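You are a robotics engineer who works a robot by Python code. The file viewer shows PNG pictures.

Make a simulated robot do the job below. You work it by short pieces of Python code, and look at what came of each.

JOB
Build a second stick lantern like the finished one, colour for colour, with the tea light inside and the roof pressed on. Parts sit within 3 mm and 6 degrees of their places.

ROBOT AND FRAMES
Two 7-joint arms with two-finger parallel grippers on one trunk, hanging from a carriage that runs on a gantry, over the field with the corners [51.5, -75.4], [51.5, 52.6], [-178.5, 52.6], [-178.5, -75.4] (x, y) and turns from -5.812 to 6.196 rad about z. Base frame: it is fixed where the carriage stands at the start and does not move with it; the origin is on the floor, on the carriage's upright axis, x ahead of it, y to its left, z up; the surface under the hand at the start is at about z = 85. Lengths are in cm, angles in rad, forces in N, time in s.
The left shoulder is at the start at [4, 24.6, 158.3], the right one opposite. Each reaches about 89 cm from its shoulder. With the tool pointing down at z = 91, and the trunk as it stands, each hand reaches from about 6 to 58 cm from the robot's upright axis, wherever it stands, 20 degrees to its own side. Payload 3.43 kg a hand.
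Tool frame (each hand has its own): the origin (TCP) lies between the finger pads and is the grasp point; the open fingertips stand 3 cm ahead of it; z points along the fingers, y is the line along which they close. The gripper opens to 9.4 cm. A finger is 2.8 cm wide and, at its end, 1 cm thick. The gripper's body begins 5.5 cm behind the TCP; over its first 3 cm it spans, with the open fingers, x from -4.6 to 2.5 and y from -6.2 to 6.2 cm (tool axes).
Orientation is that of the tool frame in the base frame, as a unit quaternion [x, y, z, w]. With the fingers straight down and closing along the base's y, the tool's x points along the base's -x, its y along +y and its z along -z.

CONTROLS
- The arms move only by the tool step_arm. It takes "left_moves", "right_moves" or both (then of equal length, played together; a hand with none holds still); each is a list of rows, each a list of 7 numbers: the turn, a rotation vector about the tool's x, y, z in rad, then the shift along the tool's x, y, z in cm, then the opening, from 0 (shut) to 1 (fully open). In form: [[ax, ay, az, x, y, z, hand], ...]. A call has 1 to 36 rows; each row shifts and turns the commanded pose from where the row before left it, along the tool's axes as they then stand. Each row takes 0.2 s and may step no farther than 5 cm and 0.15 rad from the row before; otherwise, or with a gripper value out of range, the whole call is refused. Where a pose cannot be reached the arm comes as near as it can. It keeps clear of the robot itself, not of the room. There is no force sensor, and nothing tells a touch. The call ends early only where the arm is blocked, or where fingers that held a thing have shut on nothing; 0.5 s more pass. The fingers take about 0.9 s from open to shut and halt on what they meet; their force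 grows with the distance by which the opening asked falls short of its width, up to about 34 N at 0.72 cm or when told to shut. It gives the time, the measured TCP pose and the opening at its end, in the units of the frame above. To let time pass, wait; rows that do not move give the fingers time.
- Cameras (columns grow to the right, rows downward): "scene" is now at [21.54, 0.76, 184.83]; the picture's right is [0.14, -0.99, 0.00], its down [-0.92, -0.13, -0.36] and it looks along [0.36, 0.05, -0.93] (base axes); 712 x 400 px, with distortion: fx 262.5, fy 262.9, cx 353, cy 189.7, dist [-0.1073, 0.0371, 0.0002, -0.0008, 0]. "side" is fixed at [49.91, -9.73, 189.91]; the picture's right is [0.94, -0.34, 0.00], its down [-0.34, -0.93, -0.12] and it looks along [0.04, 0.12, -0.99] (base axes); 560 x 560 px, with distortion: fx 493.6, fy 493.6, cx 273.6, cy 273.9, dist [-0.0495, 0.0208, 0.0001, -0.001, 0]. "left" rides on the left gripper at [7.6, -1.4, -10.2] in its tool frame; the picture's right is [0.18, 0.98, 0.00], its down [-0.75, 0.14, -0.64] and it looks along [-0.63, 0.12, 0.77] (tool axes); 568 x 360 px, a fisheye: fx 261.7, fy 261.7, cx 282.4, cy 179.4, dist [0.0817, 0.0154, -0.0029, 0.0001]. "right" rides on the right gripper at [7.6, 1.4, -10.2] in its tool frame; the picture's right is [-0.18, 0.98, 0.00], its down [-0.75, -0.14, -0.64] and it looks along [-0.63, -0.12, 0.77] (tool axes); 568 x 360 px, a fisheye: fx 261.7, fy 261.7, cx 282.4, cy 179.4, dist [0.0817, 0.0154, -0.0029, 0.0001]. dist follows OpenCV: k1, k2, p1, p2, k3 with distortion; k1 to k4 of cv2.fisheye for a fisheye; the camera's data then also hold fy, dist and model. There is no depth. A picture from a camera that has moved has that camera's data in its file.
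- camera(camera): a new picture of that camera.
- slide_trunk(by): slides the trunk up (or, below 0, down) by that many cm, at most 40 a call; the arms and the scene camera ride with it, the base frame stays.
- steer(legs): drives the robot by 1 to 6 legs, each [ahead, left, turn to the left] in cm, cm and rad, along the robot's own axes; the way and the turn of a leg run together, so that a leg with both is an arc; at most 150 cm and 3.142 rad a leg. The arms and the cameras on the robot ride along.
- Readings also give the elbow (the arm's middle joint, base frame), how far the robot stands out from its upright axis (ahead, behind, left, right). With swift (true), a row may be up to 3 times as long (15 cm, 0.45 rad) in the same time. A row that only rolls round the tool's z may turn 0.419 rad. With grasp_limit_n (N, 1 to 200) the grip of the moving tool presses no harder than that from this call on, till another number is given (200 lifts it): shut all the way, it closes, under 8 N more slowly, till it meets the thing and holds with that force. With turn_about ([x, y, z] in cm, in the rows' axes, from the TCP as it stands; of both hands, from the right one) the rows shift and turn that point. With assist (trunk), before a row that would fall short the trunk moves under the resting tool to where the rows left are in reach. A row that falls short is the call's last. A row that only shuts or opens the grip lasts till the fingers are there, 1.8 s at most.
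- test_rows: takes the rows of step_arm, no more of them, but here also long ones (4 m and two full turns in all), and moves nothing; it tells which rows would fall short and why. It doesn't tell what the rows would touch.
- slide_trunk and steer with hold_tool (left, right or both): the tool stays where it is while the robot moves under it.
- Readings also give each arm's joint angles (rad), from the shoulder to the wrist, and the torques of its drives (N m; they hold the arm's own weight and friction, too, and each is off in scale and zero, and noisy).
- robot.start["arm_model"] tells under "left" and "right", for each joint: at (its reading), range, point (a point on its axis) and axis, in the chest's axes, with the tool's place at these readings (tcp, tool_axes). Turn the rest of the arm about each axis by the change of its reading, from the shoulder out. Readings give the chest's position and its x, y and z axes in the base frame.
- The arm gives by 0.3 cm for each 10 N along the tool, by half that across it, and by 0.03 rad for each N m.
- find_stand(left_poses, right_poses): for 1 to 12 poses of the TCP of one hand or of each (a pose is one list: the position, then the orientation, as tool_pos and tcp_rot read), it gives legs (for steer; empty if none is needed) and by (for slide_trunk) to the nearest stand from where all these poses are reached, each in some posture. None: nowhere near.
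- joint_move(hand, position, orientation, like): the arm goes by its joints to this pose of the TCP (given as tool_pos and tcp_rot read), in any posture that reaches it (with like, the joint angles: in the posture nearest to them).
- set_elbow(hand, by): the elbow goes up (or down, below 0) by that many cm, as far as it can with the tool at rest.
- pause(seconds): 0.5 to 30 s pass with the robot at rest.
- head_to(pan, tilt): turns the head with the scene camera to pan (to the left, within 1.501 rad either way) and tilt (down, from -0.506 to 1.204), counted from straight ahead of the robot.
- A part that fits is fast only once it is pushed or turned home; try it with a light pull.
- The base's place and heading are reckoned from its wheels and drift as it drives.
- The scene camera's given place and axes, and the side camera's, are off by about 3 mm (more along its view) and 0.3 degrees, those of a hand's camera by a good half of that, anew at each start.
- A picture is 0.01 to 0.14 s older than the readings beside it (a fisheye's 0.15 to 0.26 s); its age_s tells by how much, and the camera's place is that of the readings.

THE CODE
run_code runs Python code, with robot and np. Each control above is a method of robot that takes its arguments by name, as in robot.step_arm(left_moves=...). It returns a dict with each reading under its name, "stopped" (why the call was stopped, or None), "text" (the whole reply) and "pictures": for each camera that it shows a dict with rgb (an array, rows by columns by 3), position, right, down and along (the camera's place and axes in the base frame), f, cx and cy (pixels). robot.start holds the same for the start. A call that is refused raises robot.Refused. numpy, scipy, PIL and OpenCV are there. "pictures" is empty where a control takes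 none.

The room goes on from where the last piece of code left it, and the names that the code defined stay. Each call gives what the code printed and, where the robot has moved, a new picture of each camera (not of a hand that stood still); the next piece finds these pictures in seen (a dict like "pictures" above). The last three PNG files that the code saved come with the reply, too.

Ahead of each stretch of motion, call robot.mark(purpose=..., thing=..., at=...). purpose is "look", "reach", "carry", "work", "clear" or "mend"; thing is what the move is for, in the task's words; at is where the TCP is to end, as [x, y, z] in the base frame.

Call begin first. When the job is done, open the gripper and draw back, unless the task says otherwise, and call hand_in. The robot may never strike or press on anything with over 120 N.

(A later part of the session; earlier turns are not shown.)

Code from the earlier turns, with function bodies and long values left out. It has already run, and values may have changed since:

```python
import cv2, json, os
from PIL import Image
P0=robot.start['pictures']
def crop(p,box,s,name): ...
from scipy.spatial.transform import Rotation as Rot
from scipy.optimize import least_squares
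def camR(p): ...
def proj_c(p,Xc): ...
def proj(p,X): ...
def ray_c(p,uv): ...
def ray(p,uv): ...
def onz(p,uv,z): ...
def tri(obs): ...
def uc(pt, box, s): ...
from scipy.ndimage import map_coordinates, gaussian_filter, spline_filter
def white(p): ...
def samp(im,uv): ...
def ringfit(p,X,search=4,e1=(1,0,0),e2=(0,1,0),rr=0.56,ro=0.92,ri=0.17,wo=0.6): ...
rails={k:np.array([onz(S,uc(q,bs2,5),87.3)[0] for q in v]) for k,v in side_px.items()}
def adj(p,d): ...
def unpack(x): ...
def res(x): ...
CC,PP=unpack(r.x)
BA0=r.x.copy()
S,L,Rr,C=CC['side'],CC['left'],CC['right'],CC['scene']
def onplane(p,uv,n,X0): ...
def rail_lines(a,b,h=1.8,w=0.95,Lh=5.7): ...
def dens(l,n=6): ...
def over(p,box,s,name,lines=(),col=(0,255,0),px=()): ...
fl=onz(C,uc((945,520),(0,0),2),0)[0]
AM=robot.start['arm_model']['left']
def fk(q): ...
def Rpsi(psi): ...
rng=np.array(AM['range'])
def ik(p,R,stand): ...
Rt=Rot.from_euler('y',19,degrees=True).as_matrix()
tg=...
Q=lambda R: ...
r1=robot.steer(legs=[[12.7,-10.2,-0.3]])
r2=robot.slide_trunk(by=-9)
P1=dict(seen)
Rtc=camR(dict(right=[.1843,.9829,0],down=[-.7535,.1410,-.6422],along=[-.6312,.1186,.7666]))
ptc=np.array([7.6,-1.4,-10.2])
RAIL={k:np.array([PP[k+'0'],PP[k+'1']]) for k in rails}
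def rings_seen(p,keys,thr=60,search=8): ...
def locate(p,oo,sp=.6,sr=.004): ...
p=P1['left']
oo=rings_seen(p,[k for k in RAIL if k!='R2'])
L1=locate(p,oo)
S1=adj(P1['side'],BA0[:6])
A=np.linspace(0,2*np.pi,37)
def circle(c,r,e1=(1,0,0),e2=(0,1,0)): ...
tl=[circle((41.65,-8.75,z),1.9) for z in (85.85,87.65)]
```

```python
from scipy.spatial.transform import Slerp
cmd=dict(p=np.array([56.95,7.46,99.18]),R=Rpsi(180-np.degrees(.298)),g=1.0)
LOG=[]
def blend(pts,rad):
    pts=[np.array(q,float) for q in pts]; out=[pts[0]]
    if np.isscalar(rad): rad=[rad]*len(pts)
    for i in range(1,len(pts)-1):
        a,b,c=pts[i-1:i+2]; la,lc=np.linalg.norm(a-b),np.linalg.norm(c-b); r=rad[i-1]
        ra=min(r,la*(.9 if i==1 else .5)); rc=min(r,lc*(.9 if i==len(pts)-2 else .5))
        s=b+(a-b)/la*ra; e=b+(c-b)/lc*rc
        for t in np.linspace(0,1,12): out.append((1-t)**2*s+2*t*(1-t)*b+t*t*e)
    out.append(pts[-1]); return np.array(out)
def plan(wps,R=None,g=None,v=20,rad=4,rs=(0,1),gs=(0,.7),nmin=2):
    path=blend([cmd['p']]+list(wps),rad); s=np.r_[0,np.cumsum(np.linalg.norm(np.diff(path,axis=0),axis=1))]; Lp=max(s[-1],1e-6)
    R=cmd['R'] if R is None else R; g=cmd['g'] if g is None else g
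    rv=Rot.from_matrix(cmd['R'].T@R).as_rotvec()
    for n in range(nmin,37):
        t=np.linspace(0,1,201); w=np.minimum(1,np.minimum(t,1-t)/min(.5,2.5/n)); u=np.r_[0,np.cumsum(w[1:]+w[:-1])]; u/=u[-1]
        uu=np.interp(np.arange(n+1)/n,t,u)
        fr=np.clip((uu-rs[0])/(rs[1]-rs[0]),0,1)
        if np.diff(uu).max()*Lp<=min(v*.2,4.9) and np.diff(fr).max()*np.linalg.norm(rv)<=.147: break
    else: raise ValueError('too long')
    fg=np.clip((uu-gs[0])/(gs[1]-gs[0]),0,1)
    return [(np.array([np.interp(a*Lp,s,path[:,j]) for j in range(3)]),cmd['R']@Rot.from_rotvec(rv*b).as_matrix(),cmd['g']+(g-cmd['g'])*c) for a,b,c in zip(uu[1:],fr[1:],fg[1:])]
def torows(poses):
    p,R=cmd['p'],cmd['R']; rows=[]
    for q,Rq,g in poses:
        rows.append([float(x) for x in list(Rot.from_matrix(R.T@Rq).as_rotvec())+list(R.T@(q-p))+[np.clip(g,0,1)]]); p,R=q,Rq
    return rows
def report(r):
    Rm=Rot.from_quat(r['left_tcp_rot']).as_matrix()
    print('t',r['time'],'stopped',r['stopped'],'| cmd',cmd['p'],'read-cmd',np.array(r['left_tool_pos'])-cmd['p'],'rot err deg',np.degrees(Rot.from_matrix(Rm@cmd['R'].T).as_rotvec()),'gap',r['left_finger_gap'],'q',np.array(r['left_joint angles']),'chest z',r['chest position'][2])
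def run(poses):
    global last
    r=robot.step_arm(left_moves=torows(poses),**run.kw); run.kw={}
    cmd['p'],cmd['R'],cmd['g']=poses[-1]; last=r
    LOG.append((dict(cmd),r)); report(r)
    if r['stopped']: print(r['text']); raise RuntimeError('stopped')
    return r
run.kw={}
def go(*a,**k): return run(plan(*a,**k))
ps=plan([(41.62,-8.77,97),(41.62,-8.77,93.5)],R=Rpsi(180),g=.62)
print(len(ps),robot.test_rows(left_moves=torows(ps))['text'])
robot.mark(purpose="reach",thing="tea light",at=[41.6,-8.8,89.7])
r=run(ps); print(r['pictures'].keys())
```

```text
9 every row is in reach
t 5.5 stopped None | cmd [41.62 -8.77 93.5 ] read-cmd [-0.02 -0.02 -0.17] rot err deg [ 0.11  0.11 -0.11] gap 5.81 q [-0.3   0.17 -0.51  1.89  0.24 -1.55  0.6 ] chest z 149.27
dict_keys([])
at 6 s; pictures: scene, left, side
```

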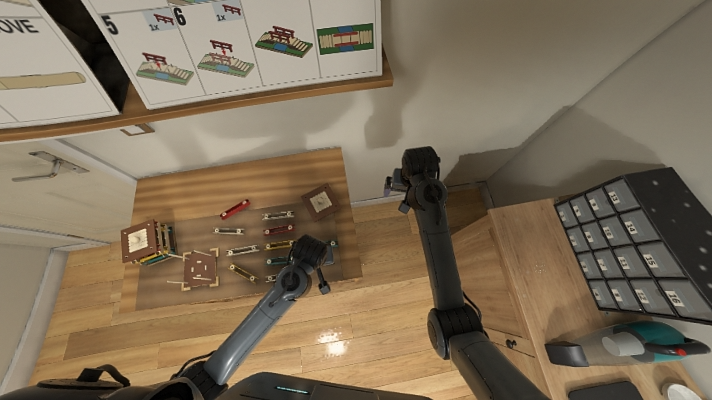

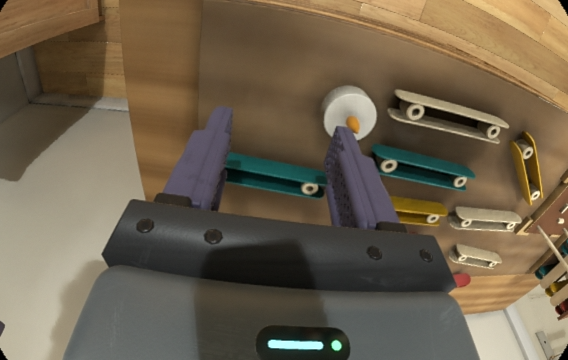

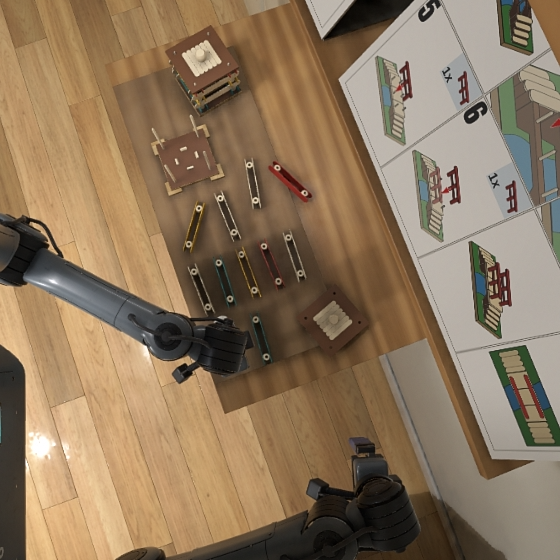

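```python
p=seen['left']; print({k:v for k,v in p.items() if k not in('rgb','_w')})
print(last['text'])
print('tea proj',proj(p,[41.62,-8.77,87.65]),'W1',proj(p,RAIL['W1']),'T1',proj(p,RAIL['T1']))
rr_=robot.camera(camera='left'); print(rr_.keys(), rr_['text']); p=rr_['pictures']['left']
print({k:v for k,v in p.items() if k not in('rgb','_w')})
over(p,(0,0,568,360),2,'a.png',tl+sum([rail_lines(*RAIL[k],w=.87) for k in ('W1','T1','T2')],[]))
```

```text
{'position': array([ 34.09, -10.1 , 103.75]), 'right': array([-0.18,  0.98, -0.  ]), 'down': array([0.75, 0.14, 0.64]), 'along': array([ 0.63,  0.12, -0.77]), 'f': 261.7, 'cx': 282.4, 'cy': 179.4, 'fy': 261.7, 'dist': array([ 0.08,  0.02, -0.  ,  0.  ]), 'model': 'fisheye', 'age_s': 0.214}
time: 5.5
left_tool_pos: [41.6, -8.79, 93.33]
left_tcp_rot: [0.001, 1.0, 0.001, -0.001]
left_finger_gap: 5.81
left_joint angles: [-0.298, 0.166, -0.511, 1.888, 0.236, -1.548, 0.597]
left_joint torques: [2.13, -1.76, -0.16, 12.6, -0.12, 0.02, -0.1]
left_elbow: [16.4, 16.62, 116.41]
right_tool_pos: [56.02, -36.95, 103.28]
right_tcp_rot: [0.148, 0.989, -0.001, 0.0]
right_finger_gap: 9.42
right_joint angles: [0.271, -0.082, -0.269, 1.506, -0.024, -1.789, 0.304]
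right_joint torques: [16.41, -2.5, -0.06, 9.22, -0.14, 0.19, 0.13]
right_elbow: [20.06, -36.63, 117.58]
left joints allow a turn about the tool's z of: [4.887, -3.316]
trunk travel left (down, up): [-64.6, 13.5]
robot x, y, heading: [11.24, -11.85, -0.298]
stands out: [55.2, 10.5, 35.6, 30.8]
chest position: [11.03, -11.88, 149.27]
chest axes: [[0.956, -0.2933, 0.0], [0.2933, 0.956, 0.0], [0.0, 0.0, 1.0]]
head pan, tilt: [0.136, 1.201]
tea proj [[281.53 113.12]] W1 [[495.09 130.86]
 [416.52 110.57]] T1 [[461.59 181.18]
 [389.79 164.78]]
dict_keys(['stopped', 'text', 'taken', 'pictures']) taken
{'position': array([ 34.09, -10.1 , 103.75]), 'right': array([-0.18,  0.98, -0.  ]), 'down': array([0.75, 0.14, 0.64]), 'along': array([ 0.63,  0.12, -0.77]), 'f': 261.7, 'cx': 282.4, 'cy': 179.4, 'fy': 261.7, 'dist': array([ 0.08,  0.02, -0.  ,  0.  ]), 'model': 'fisheye', 'age_s': 0.214}
at 6 s; pictures: a.png
```

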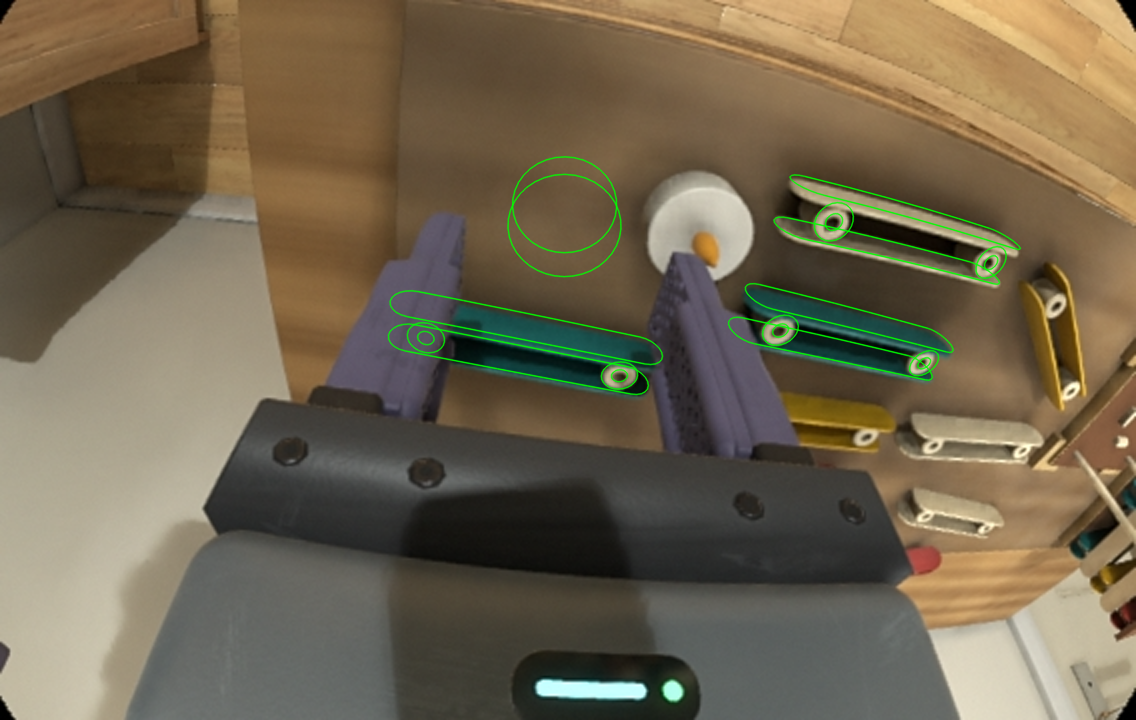

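```python
def chans(p):
    if '_c' not in p: p['_c']=[spline_filter(gaussian_filter(p['rgb'][...,i].astype(float),0.5),3) for i in range(3)]
    return p['_c']
def edge_pts(p,X,T,search=4,sign=0,thr=6):
    u=proj(p,X); t=proj(p,X+.02*T)-u; t/=np.linalg.norm(t,axis=1)[:,None]; n=np.c_[t[:,1],-t[:,0]]
    o=np.arange(-search,search+.01,.1); U=(u[:,None]+o[None,:,None]*n[:,None]).reshape(-1,2)
    I=np.array([samp(c,U).reshape(len(u),-1) for c in chans(p)]); G=np.gradient(I,.1,axis=2)
    G=np.sqrt((G**2).mean(0)) if sign==0 else sign*G.mean(0)
    j=G.argmax(1); ok=(G.max(1)>thr)&(j>0)&(j<len(o)-1)
    return u+o[j][:,None]*n,n,ok
def circfit(p,c,r,mask=None,search=4,fitr=True):
    c=np.array(c,float); a=np.linspace(0,2*np.pi,72,endpoint=False)
    if mask is not None: a=a[mask(np.degrees(a))]
    D=np.c_[np.cos(a),np.sin(a),0*a]; T=np.c_[-np.sin(a),np.cos(a),0*a]
    for it in range(3):
        e,n,ok=edge_pts(p,c+r*D,T,search if it==0 else 2.5)
        f=lambda x:(((proj(p,np.r_[x[:2],c[2]]+(x[2] if fitr else r)*D)-e)*n).sum(1))[ok]
        s=least_squares(f,[c[0],c[1],r],loss='cauchy',f_scale=.4); c[:2]=s.x[:2]; r=s.x[2]
    return c,r,np.median(abs(s.fun)),e[ok]
oo=rings_seen(p,['W1','T1','T2','Y1','Y2','W2'],thr=50,search=4); q=locate(p,oo)
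print('tcp from located cam - cmd',q['position']-cmd['R']@ptc-cmd['p'])
c0=onz(q,(350,116),87.65)[0]; c,r_,m,e=circfit(q,c0,1.9); print(c0,c,r_,m)
tea=c
tipl=[cmd['p']+np.array([[x,y,3] for x,y in ((1.4,s*2.9),(1.4,s*3.9),(-1.4,s*3.9),(-1.4,s*2.9),(1.4,s*2.9))])@cmd['R'].T for s in (1,-1)]
over(q,(190,70,400,190),6,'a.png',[circle((c[0],c[1],z),1.9) for z in (85.85,87.65)]+tipl+[[c,c+[0,0,1.6]]],px=e)
```

```text
cam shift [-0.21 -0.11  0.14] rot deg [-0.06  0.07  0.2 ] res px [-0.09 -0.12 -0.22  0.17  0.13 -0.1   0.23 -0.03 -0.07 -0.21  0.2   0.   -0.    0.02  0.23  0.   -0.19  0.32 -0.16  0.07]
tcp from located cam - cmd [-0.14 -0.04  0.19]
[40.78 -4.15 87.65] [40.96 -4.08 87.65] 1.8922777804268829 0.10677458132895687
at 6 s; pictures: a.png
```

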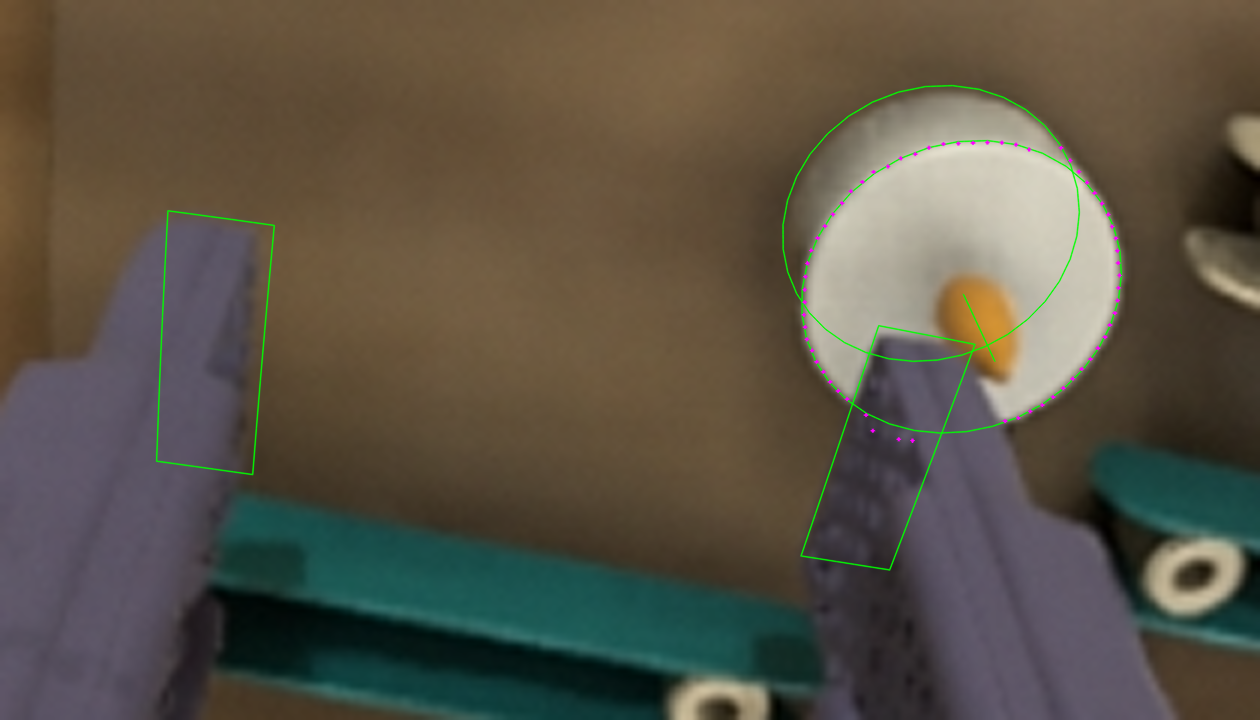

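```python
def toolcam(p,R=np.eye(3),t=np.zeros(3)):
    q=dict(p); q['position']=t+R@ptc; q['right'],q['down'],q['along']=(R@Rtc).T; return q
P2=p
tc=toolcam(p)
def pair(ua,ub,gap):
    f=lambda x:np.r_[proj(tc,[x[0],x[1]-gap/2,x[2]])[0]-ua,proj(tc,[x[0],x[1]+gap/2,x[2]])[0]-ub]
    s=least_squares(f,[1.4,0,3]); return s.x,s.fun
print(pair(uc((256,230),(190,70),6),uc((876,337),(190,70),6),5.81))
im=P1['left']['rgb']; im2=p['rgb']
t=[cv2.resize(a,None,fx=12,fy=12,interpolation=cv2.INTER_CUBIC) for a in (P0['left']['rgb'][85:130,170:220],im[115:160,345:395],im2[90:135,200:250],im2[110:155,315:365])]
Image.fromarray(np.vstack([np.hstack(t[:2]),np.hstack(t[2:])])).save('a.png')
```

```text
(array([ 1.33, -0.08,  2.81]), array([-0.03,  0.18,  0.04, -0.18]))
at 6 s; pictures: a.png
```

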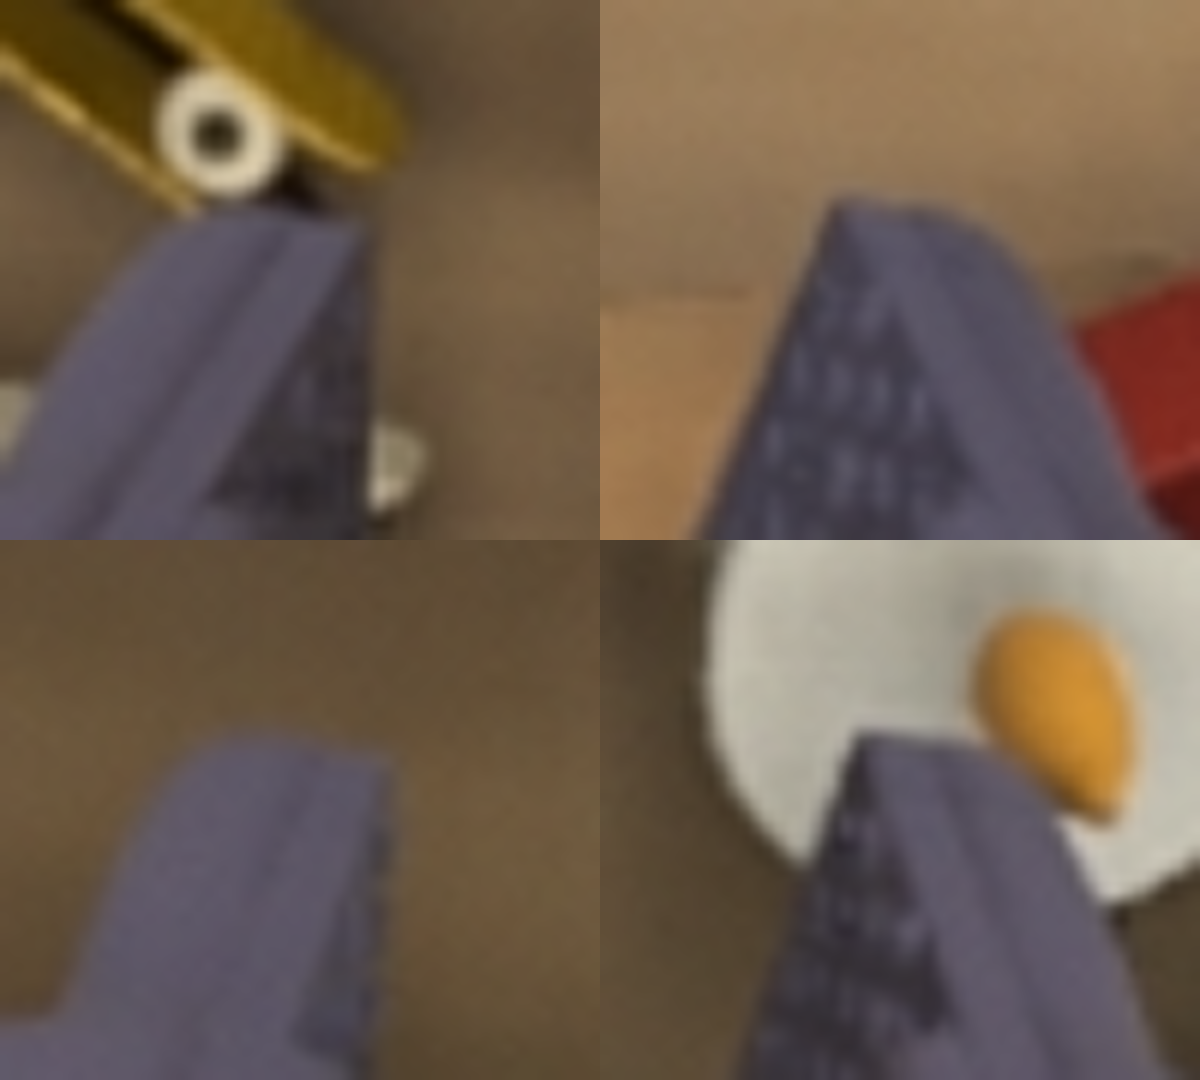

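```python
print(pair(uc((372,220),(170,85),12),uc((238,195),(345,115),12),9.39),pair(uc((393,225),(200,90),12),uc((260,192),(315,110),12),5.81))
ptc=np.array([7.6,-1.32,-10.08])
def pic():
    p=robot.camera(camera='left')['pictures']['left']; q=toolcam(p,cmd['R'],cmd['p']); q['given']=(p['position'],camR(p)); q['cmd']=dict(cmd); PICS.append(q); return q
PICS=[]
tgt=np.array([tea[0]+.1,tea[1]+.1])
ps=plan([(*tgt,93.8),(*tgt,91.8)],R=Rpsi(270),g=.58,rad=1.5,rs=(0,.85))
robot.mark(purpose="reach",thing="tea light",at=[41.0,-4.0,89.7])
run(ps)
p=pic(); oo=rings_seen(p,[k for k in RAIL if k!='R2'],thr=60,search=6); q=locate(p,oo)
c,r_,m,e=circfit(q,tea,1.9); print(c,r_,m)
c2,r_,m,_=circfit(p,tea-(q['position']-p['position']),1.9); print('in cmd frame',c2,r_,m)
over(q,(190,70,400,190),5,'a.png',[circle((c[0],c[1],z),1.9) for z in (85.85,87.65)],px=e)
```

```text
(array([ 1.33, -0.06,  2.9 ]), array([-0.02,  0.14,  0.03, -0.15])) (array([ 1.36, -0.06,  2.75]), array([ 0.02, -0.16, -0.03,  0.16]))
t 9.2 stopped None | cmd [41.06 -3.98 91.8 ] read-cmd [ 0.31 -0.1  -0.13] rot err deg [0.   0.   0.08] gap 5.48 q [-0.36  0.09 -0.47  1.86  0.9  -1.46  1.44] chest z 149.27
cam shift [ 0.21 -0.29  0.03] rot deg [0.   0.12 0.05] res px [-0.    0.16  0.04  0.14  0.02  0.02  0.14 -0.03  0.06 -0.08 -0.16 -0.22]
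[40.99 -4.07 87.65] 1.8769742051453664 0.1952370823224284
in cmd frame [40.82 -3.78 87.62] 1.8775622143348665 0.20711263007090966
at 9 s; pictures: scene, left, side, a.png
```

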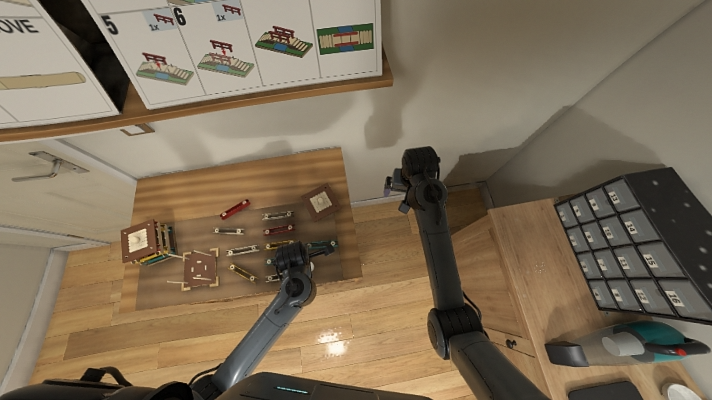

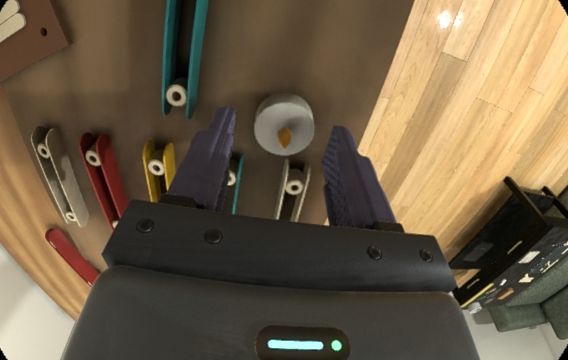

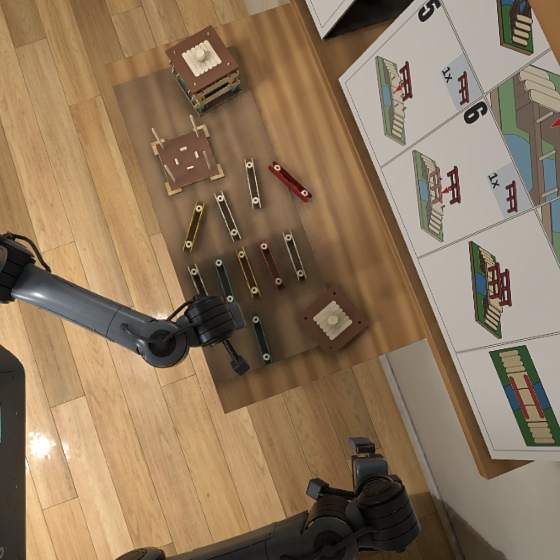

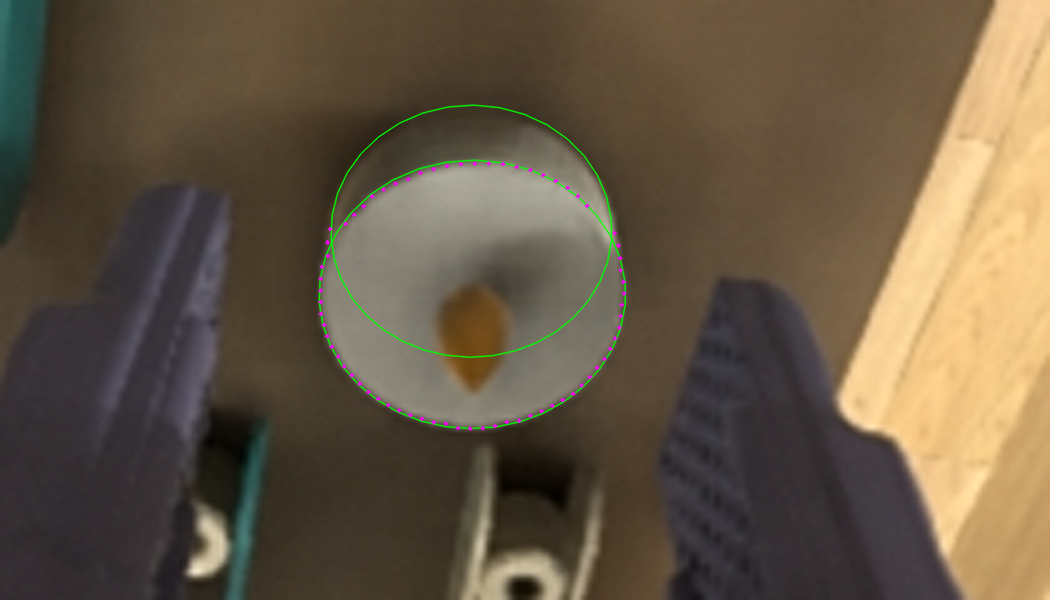

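```python
def fkw(r):
    p,R,_=fk(r['left_joint angles']); Rz=Rot.from_euler('z',-0.2977).as_matrix()
    return Rz@p+[11.1,-11.86,r['chest position'][2]],Rz@R
print('start',fkw(r2)[0]-[56.95,7.46,99.18])
for c_,r in LOG:
    a,b=fkw(r); print(a-c_['p'],np.degrees(Rot.from_matrix(b@c_['R'].T).as_rotvec()),np.array(r['left_tool_pos'])-c_['p'],r['chest position'],r['robot x, y, heading'])
print(p['given'][0]-p['position'], P2['position']-(LOG[0][0]['p']+LOG[0][0]['R']@ptc))
print(robot.test_rows(left_moves=[[0,0,0.15,4,0,0,.58]]))
```

```text
start [ 0.11 -0.   -0.08]
[ 0.19  0.04 -0.16] [0.   0.04 0.01] [-0.02 -0.02 -0.17] [11.03, -11.88, 149.27] [11.24, -11.85, -0.298]
[ 0.24  0.01 -0.11] [-0.01  0.03  0.21] [ 0.31 -0.1  -0.13] [11.03, -11.88, 149.27] [11.24, -11.85, -0.298]
[0.24 0.05 0.23] [ 0.07 -0.01  0.17]
{'stopped': None, 'text': 'every row is in reach', 'every row is in reach': '', 'pictures': {}}
at 9 s; pictures: scene, side
```

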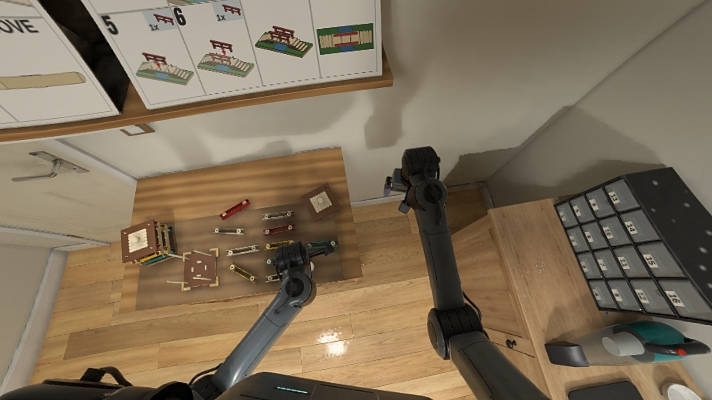

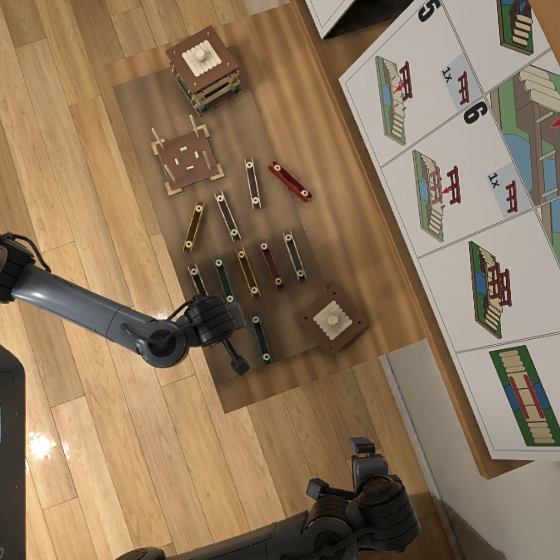

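```python
def grip(g,n=1): return [(cmd['p'].copy(),cmd['R'].copy(),g)]*n
ps=plan([(40.83,-3.82,89.7)],v=6,nmin=3)
ps+=[(ps[-1][0],ps[-1][1],0.0)]
run.kw=dict(grasp_limit_n=15)
run(ps)
p=pic()
c2,r_,m,e=circfit(p,[40.83,-3.82,87.65],1.9); print('in cmd frame',c2,r_,m)
```

```text
t 11.8 stopped None | cmd [40.83 -3.82 89.7 ] read-cmd [ 0.07  0.13 -0.13] rot err deg [0.08 0.08 0.08] gap 3.63 q [-0.39 -0.01 -0.37  1.8   0.83 -1.38  1.4 ] chest z 149.27
in cmd frame [40.78 -3.88 87.65] 1.8576799496136913 0.21407099988818018
at 12 s; pictures: scene, left, side
```

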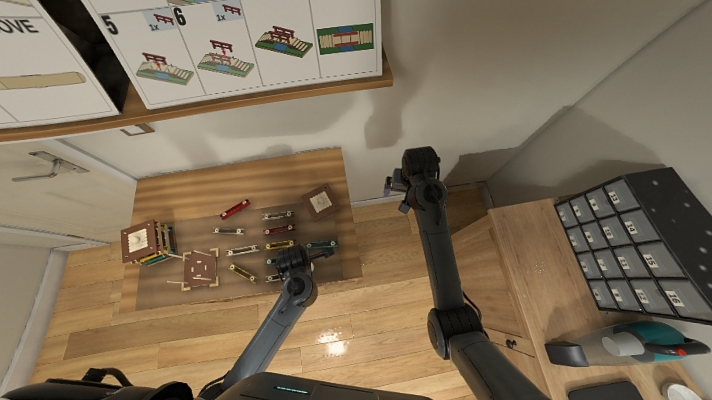

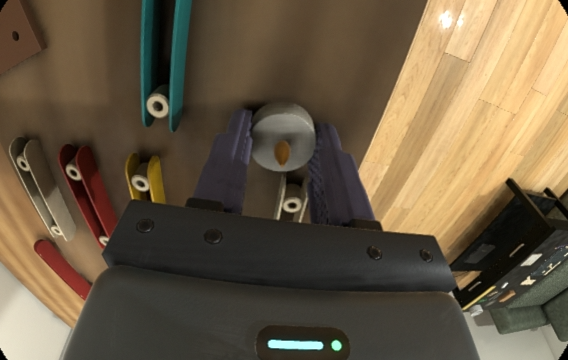

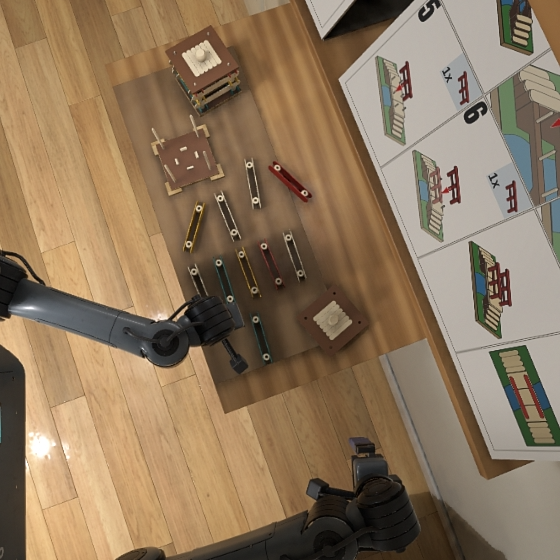

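```python
ps=plan([(40.9,-3.8,96),(44.5,18,103),(45.55,32.55,103),(45.55,32.55,100)],rad=[4,8,3])
print(len(ps),robot.test_rows(left_moves=torows(ps))['text'])
robot.mark(purpose="carry",thing="tea light",at=[45.6,32.5,90.9])
run(ps); p=pic()
BC=np.array([45.68,32.48]); ZP=87.05; ZT=97.3
def base_lines(c=None,yaw=0):
    c=BC if c is None else c
    out=[]
    for sx in(-1,1):
        for sy in(-1,1): out.append([[c[0]+4*sx,c[1]+4*sy,ZP],[c[0]+4*sx,c[1]+4*sy,ZT]])
    out.append([[c[0]+5.45*a,c[1]+5.45*b,ZP] for a,b in((1,1),(1,-1),(-1,-1),(-1,1),(1,1))])
    return out
over(p,(150,20,430,230),5,'a.png',base_lines())
```

```text
14 every row is in reach
t 15.1 stopped None | cmd [ 45.55  32.55 100.  ] read-cmd [ 0.05 -0.06 -0.09] rot err deg [0.08 0.08 0.08] gap 3.63 q [-0.28  0.08  0.64  1.89  1.04 -1.83  0.24] chest z 149.28
at 15 s; pictures: scene, left, side, a.png
```

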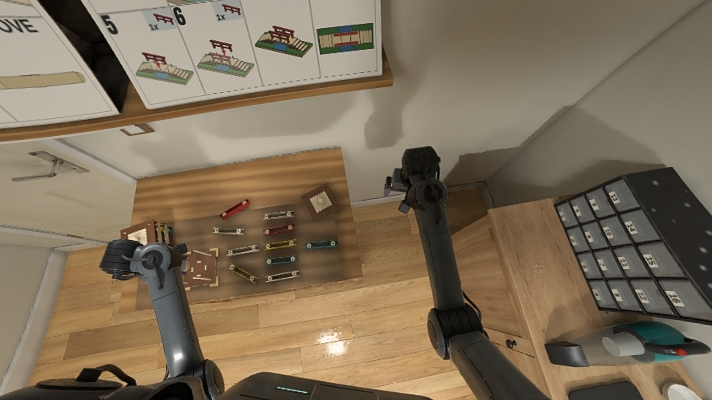

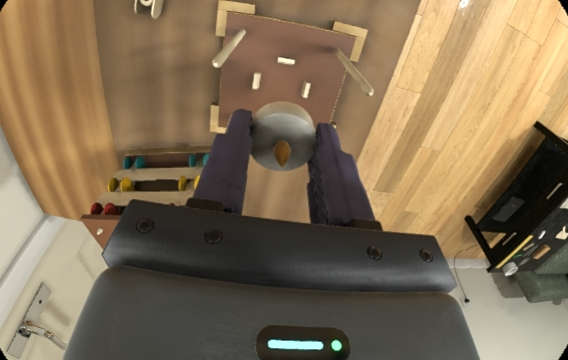

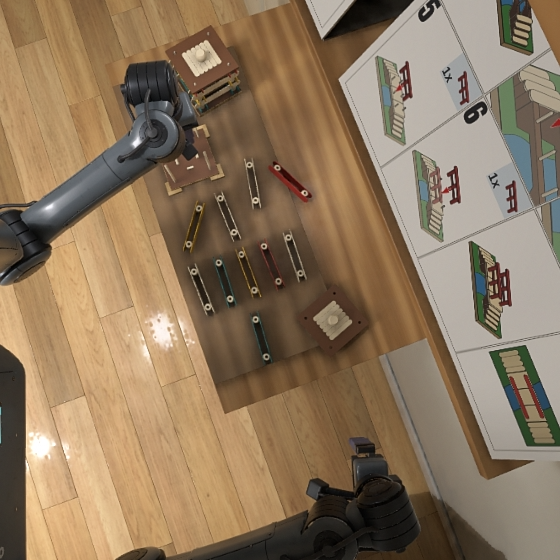

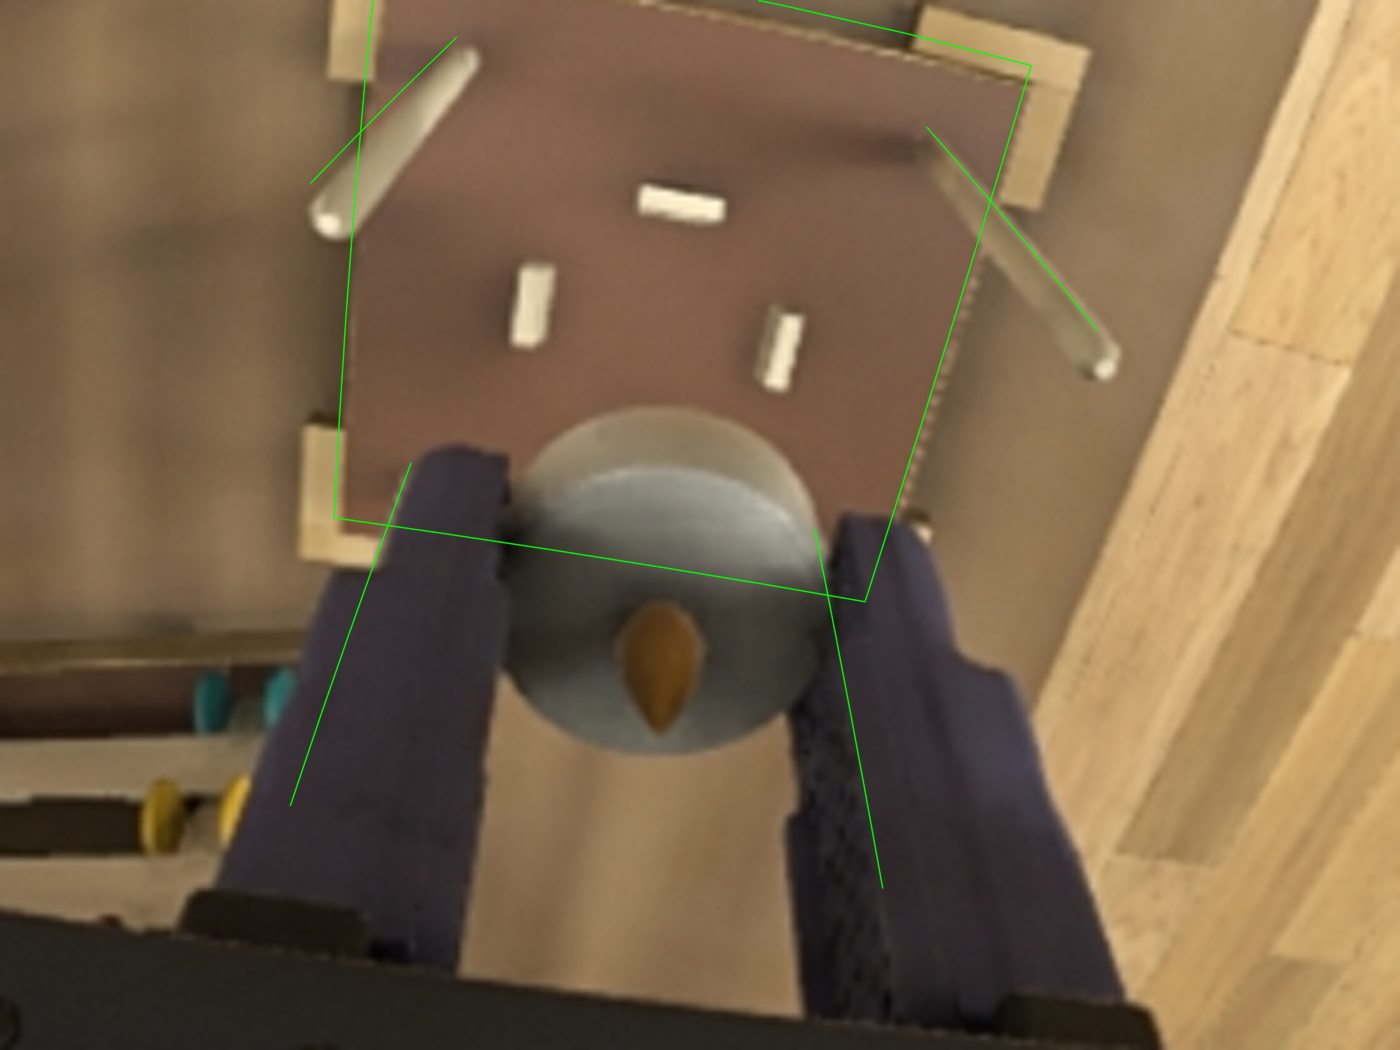

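```python
def hidden(p,X,boxes,m=.15):
    X=np.atleast_2d(X); h=np.zeros(len(X),bool)
    for R,t,lo,hi in boxes:
        o=(p['position']-t)@R; d=(X-p['position'])@R; d[np.abs(d)<1e-9]=1e-9
        a=(np.array(lo)-m-o)/d; b=(np.array(hi)+m-o)/d
        t0=np.minimum(a,b).max(1); t1=np.maximum(a,b).min(1); h|=(t0<t1)&(t0<1)&(t1>0)
    u=proj(p,X); H,W=p['rgb'].shape[:2]
    return h|(u[:,0]<5)|(u[:,0]>W-6)|(u[:,1]<4)|(u[:,1]>H-5)
def hand_boxes(R,t,gap):
    g=gap/2; B=[(R,t,(-4.6,-4.9,-14),(2.5,4.9,-5.5))]
    for s in(1,-1):
        for z0,z1,w in((-1.3,3,1.1),(-5.5,-1.3,1.6)):
            y=sorted((s*g,s*(g+w))); B.append((R,t,(-1.4,y[0],z0),(1.4,y[1],z1)))
    return B
M=dict(a=5.4,h=10.25,rp=.21,td=2.33,th=.55,tl=.7,tw=.2,s=4.0)
Z=np.array([0,0,1.])
CORN=[(1,1),(1,-1),(-1,-1),(-1,1)]
def base_feats(M,cam):   # base coordinates, origin on the plate's top
    X=[];T=[];K=[]
    for i,(sx,sy) in enumerate(CORN):
        c=np.array([M['s']*sx,M['s']*sy,0]); v=c-cam; n=np.cross(Z,v); n/=np.linalg.norm(n)
        for z in np.linspace(.6,9.3,20):
            for s in(1,-1): X.append(c+z*Z+s*M['rp']*n);T.append(Z);K.append(i)
    for e in([1,0,0],[0,1,0],[-1,0,0],[0,-1,0]):
        e=np.array(e,float); f=np.cross(Z,e)
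        for t in np.linspace(-5,5,21): X.append(M['a']*e+t*f);T.append(f);K.append(4)
    pts=[[M['s']*sx,M['s']*sy,M['h']] for sx,sy in CORN]+[[M['td']*a,M['td']*b,M['th']] for a,b in((1,0),(0,1),(-1,0),(0,-1))]
    return np.array(X),np.array(T),np.array(K),np.array(pts)
def blob(p,u,rad,frac=.75):
    x0,y0=int(u[0])-rad,int(u[1])-rad
    if x0<0 or y0<0: return None
    w=cv2.resize(p['rgb'][y0:y0+2*rad+2,x0:x0+2*rad+2].astype(np.float32).mean(2),None,fx=6,fy=6,interpolation=cv2.INTER_CUBIC)
    th=np.median(w)+frac*(w.max()-np.median(w)); n,lab=cv2.connectedComponents((w>th).astype(np.uint8))
    m=lab==lab.flat[w.argmax()]; yy,xx=np.nonzero(m)
    return uc((xx.mean(),yy.mean()),(x0,y0),6)
def xf(x,X): return X@Rot.from_rotvec(x[3:6]).as_matrix().T+x[:3]
def base_meas(p,x,boxes,search):
    Rb=Rot.from_rotvec(x[3:6]).as_matrix(); cam=(p['position']-x[:3])@Rb
    X,T,K,Pt=base_feats(M,cam); Xw=xf(x,X)
    pb=[(Rb,x[:3],(4*sx-.2,4*sy-.2,0),(4*sx+.2,4*sy+.2,10.3)) for sx,sy in CORN]
    hid=hidden(p,Xw,boxes)
    for i in range(4): hid|=hidden(p,Xw,[pb[i]])&(K!=i)
    e,n,ok=edge_pts(p,Xw,T@Rb.T,search); ok&=~hid
    hp=hidden(p,xf(x,Pt),boxes,m=.2); hp[4:]|=hidden(p,xf(x,Pt[4:]),boxes+pb,m=.8); u=proj(p,xf(x,Pt))
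    bl={i:blob(p,u[i],4 if i<4 else 11) for i in range(8) if not hp[i]}; bl={i:v for i,v in bl.items() if v is not None}
    return dict(p=p,cam=cam,e=e,n=n,ok=ok,K=K,bl=bl)
def base_res(ms,x,M_):
    X,T,K,Pt=base_feats(M_,ms['cam']); p=ms['p']
    r=((proj(p,xf(x,X))-ms['e'])*ms['n']).sum(1)[ms['ok']]/.6
    u=proj(p,xf(x,Pt))
    return np.concatenate([r]+[np.tile((u[i]-v)/.6,3) for i,v in ms['bl'].items()])
P3=p
b3=hand_boxes(cmd['R'],cmd['p'],3.63)+[(cmd['R'],cmd['p'],(-1.9,-1.9,2),(1.9,1.9,3.9))]
f=lambda x:np.r_[(proj(P3,xf(x,np.array([[4,-4,10.25],[-4,-4,10.25],[0,-2.33,.55],[2.33,0,.55],[-2.33,0,.55]])))-[uc(q,(150,20),5) for q in((327,222),(1104,368),(682,206),(528,307),(785,352))]).ravel(),x[3:]/.01]
x3=least_squares(f,np.r_[BC,ZP,0,0,0]).x; print(x3)
xs=[x3,np.r_[BC,ZP,0,0,0],np.r_[BC,ZP,0,0,0]]
views=[(P3,b3),(L,hand_boxes(Rpsi(180),np.array([38.25,31.9,108.2]),9.4)),(S1,[])]
keys=['a','h','rp','td','th']
for it in range(3):
    mss=[base_meas(pp,x,b,2.0 if pp is not S1 else 1.3) for (pp,b),x in zip(views,xs)]
    mss[2]['bl']={}; mss[2]['ok']&=mss[2]['K']==4
    def F(y):
        M_=dict(M,**dict(zip(keys,y[18:])))
        return np.concatenate([base_res(ms,y[6*i:6*i+6],M_) for i,ms in enumerate(mss)]+[y[6*i+3:6*i+5]/.005 for i in range(3)]+[[(y[14]-ZP)/.2]])
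    s=least_squares(F,np.r_[np.concatenate(xs),[M[k] for k in keys]],loss='soft_l1',x_scale='jac')
    xs=[s.x[6*i:6*i+6] for i in range(3)]; M.update(zip(keys,s.x[18:]))
print(M); [print(x[:3],np.degrees(x[3:])) for x in xs]; print(np.median(abs(s.fun)))
def blines(x):
    return [xf(x,np.array([[4*sx,4*sy,0],[4*sx,4*sy,M['h']]])) for sx,sy in CORN]+[xf(x,np.array([[M['a']*a,M['a']*b,0] for a,b in CORN+CORN[:1]]))]+[xf(x,circle((4*sx,4*sy,M['h']),.12)) for sx,sy in CORN]
def mpx(ms): return list(ms['e'][ms['ok']])+list(ms['bl'].values())
over(P3,(200,0,390,140),7,'a.png',blines(xs[0]),px=mpx(mss[0]))
over(L,(215,50,345,205),7,'b.png',blines(xs[1]),px=mpx(mss[1]))
crop(P3,(70,130,220,260),7,'c.png')
```

```text
[45.5  32.85 87.07 -0.   -0.   -0.  ]
{'a': np.float64(5.531813466624051), 'h': np.float64(10.524011639110638), 'rp': np.float64(0.24114404894043806), 'td': np.float64(2.312451403989633), 'th': np.float64(0.778645662402167), 'tl': 0.7, 'tw': 0.2, 's': 4.0}
[45.51 32.86 86.82] [ 0.08 -0.27 -0.03]
[45.59 32.46 86.87] [-0.04 -0.08 -0.15]
[45.64 32.4  87.02] [0.02 0.   0.06]
0.36555611113382314
at 15 s; pictures: a.png, b.png, c.png
```

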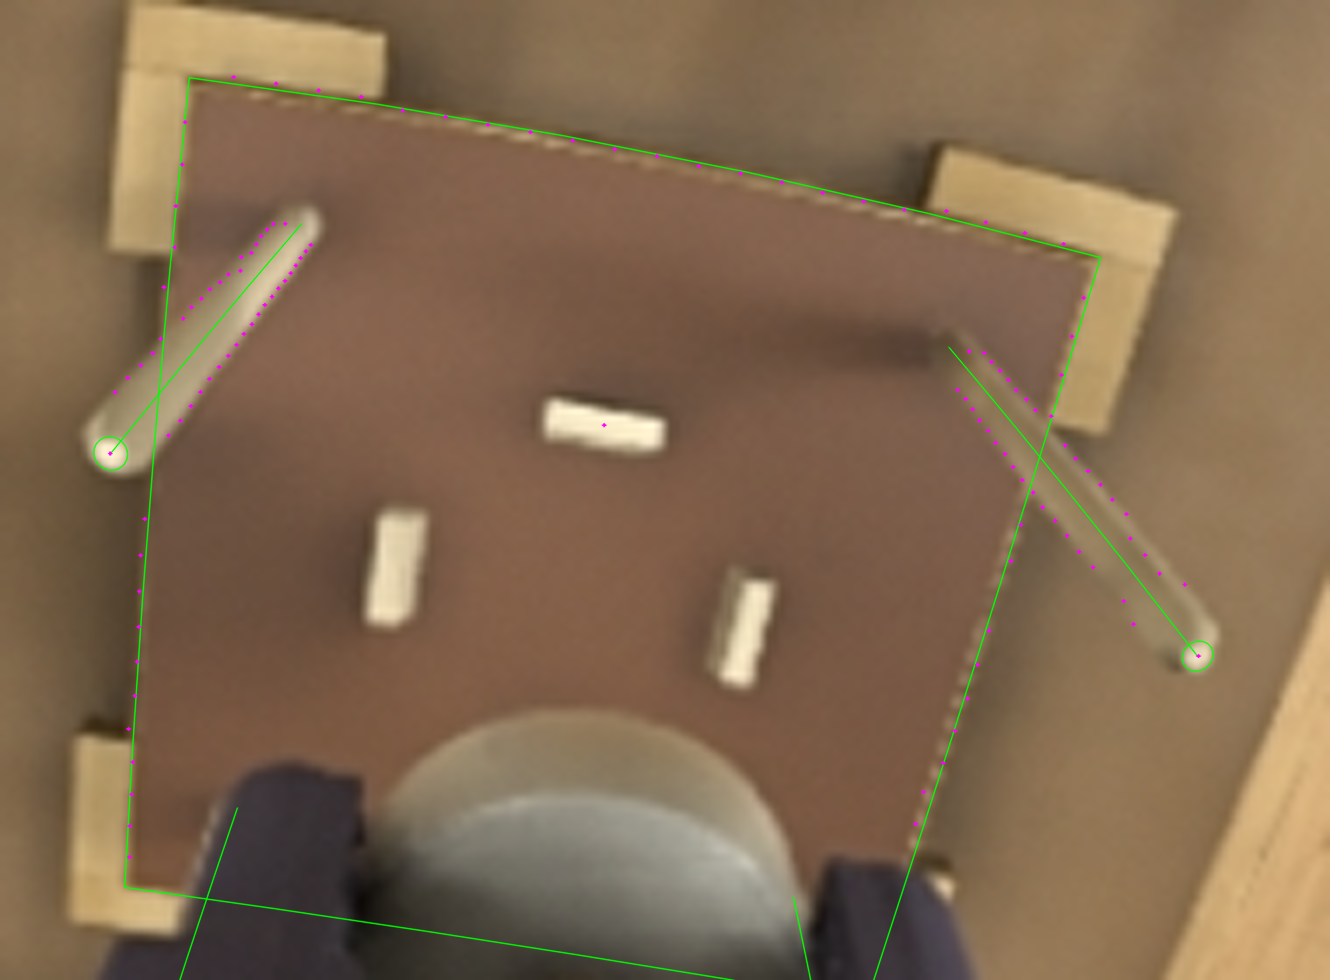

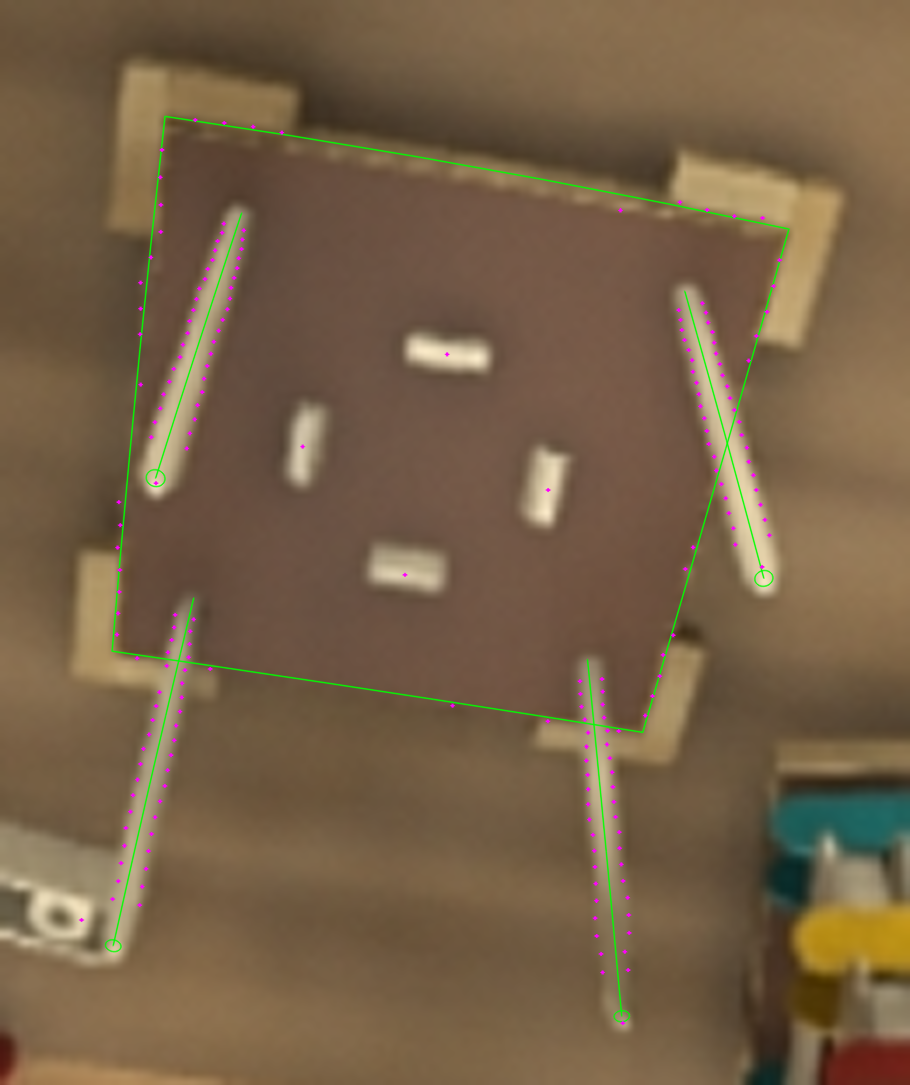

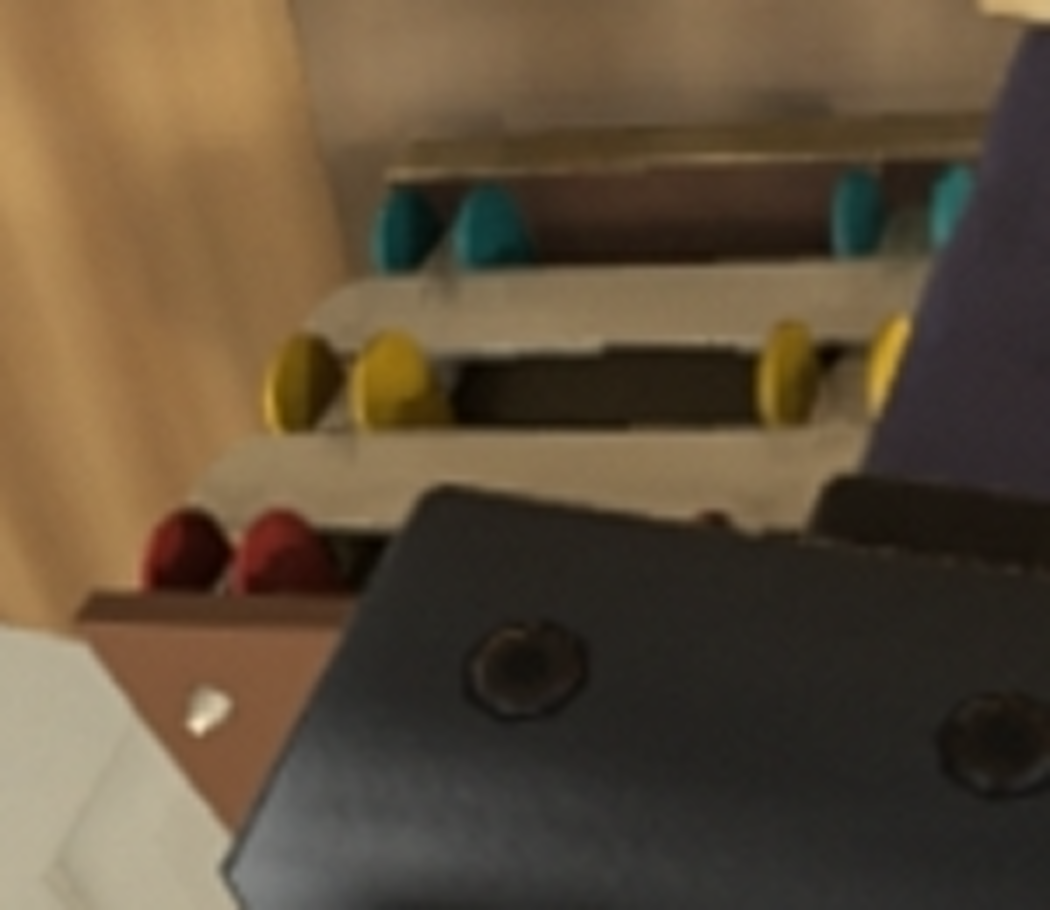

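```python
M.update(a=5.5,rp=.245)
def basefit(p,x0,boxes,search=(3,2,2),tilt=.003,yaw=.01,use=None,noblob=(),sz=.3):
    x=np.array(x0,float); z0=x[2]
    for sr in search:
        ms=base_meas(p,x,boxes,sr)
        for i in noblob: ms['bl'].pop(i,None)
        if use is not None: ms['ok']&=np.isin(ms['K'],use)
        s=least_squares(lambda y:np.r_[base_res(ms,y,M),y[3:5]/tilt*2,y[5]/yaw,(y[2]-z0)/sz],x,loss='cauchy',x_scale='jac'); x=s.x
    print('base',x[:3],np.degrees(x[3:]),'n',ms['ok'].sum(),list(ms['bl']),'med',round(np.median(abs(s.fun))*.6,2))
    return x,ms
go([(45.57,32.88,97),(45.57,32.88,92.2)],v=10,rad=1)
p=pic(); b=hand_boxes(cmd['R'],cmd['p'],3.63)+[(cmd['R'],cmd['p'],(-1.9,-1.9,2),(1.9,1.9,3.9))]
x,ms=basefit(p,[45.52,32.85,86.85,0,0,0],b)
tl=[circle(cmd['p']+[-.05,-.05,-z],1.9) for z in (2.1,3.9)]
over(p,(130,20,480,220),4,'a.png',blines(x)+tl+[xf(x,np.array([[-.7,-2.1,.75],[.7,-2.1,.75],[.7,-2.5,.75],[-.7,-2.5,.75],[-.7,-2.1,.75]]))],px=mpx(ms))
```

```text
t 16.9 stopped None | cmd [45.57 32.88 92.2 ] read-cmd [ 0.26 -0.09 -0.11] rot err deg [0.08 0.08 0.08] gap 3.63 q [-0.04 -0.1   0.89  1.65  0.98 -1.53  0.  ] chest z 149.28
base [45.46 32.77 86.85] [ 0.08 -0.25 -0.08] n 121 [1, 2] med 0.29
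at 17 s; pictures: scene, left, side, a.png
```

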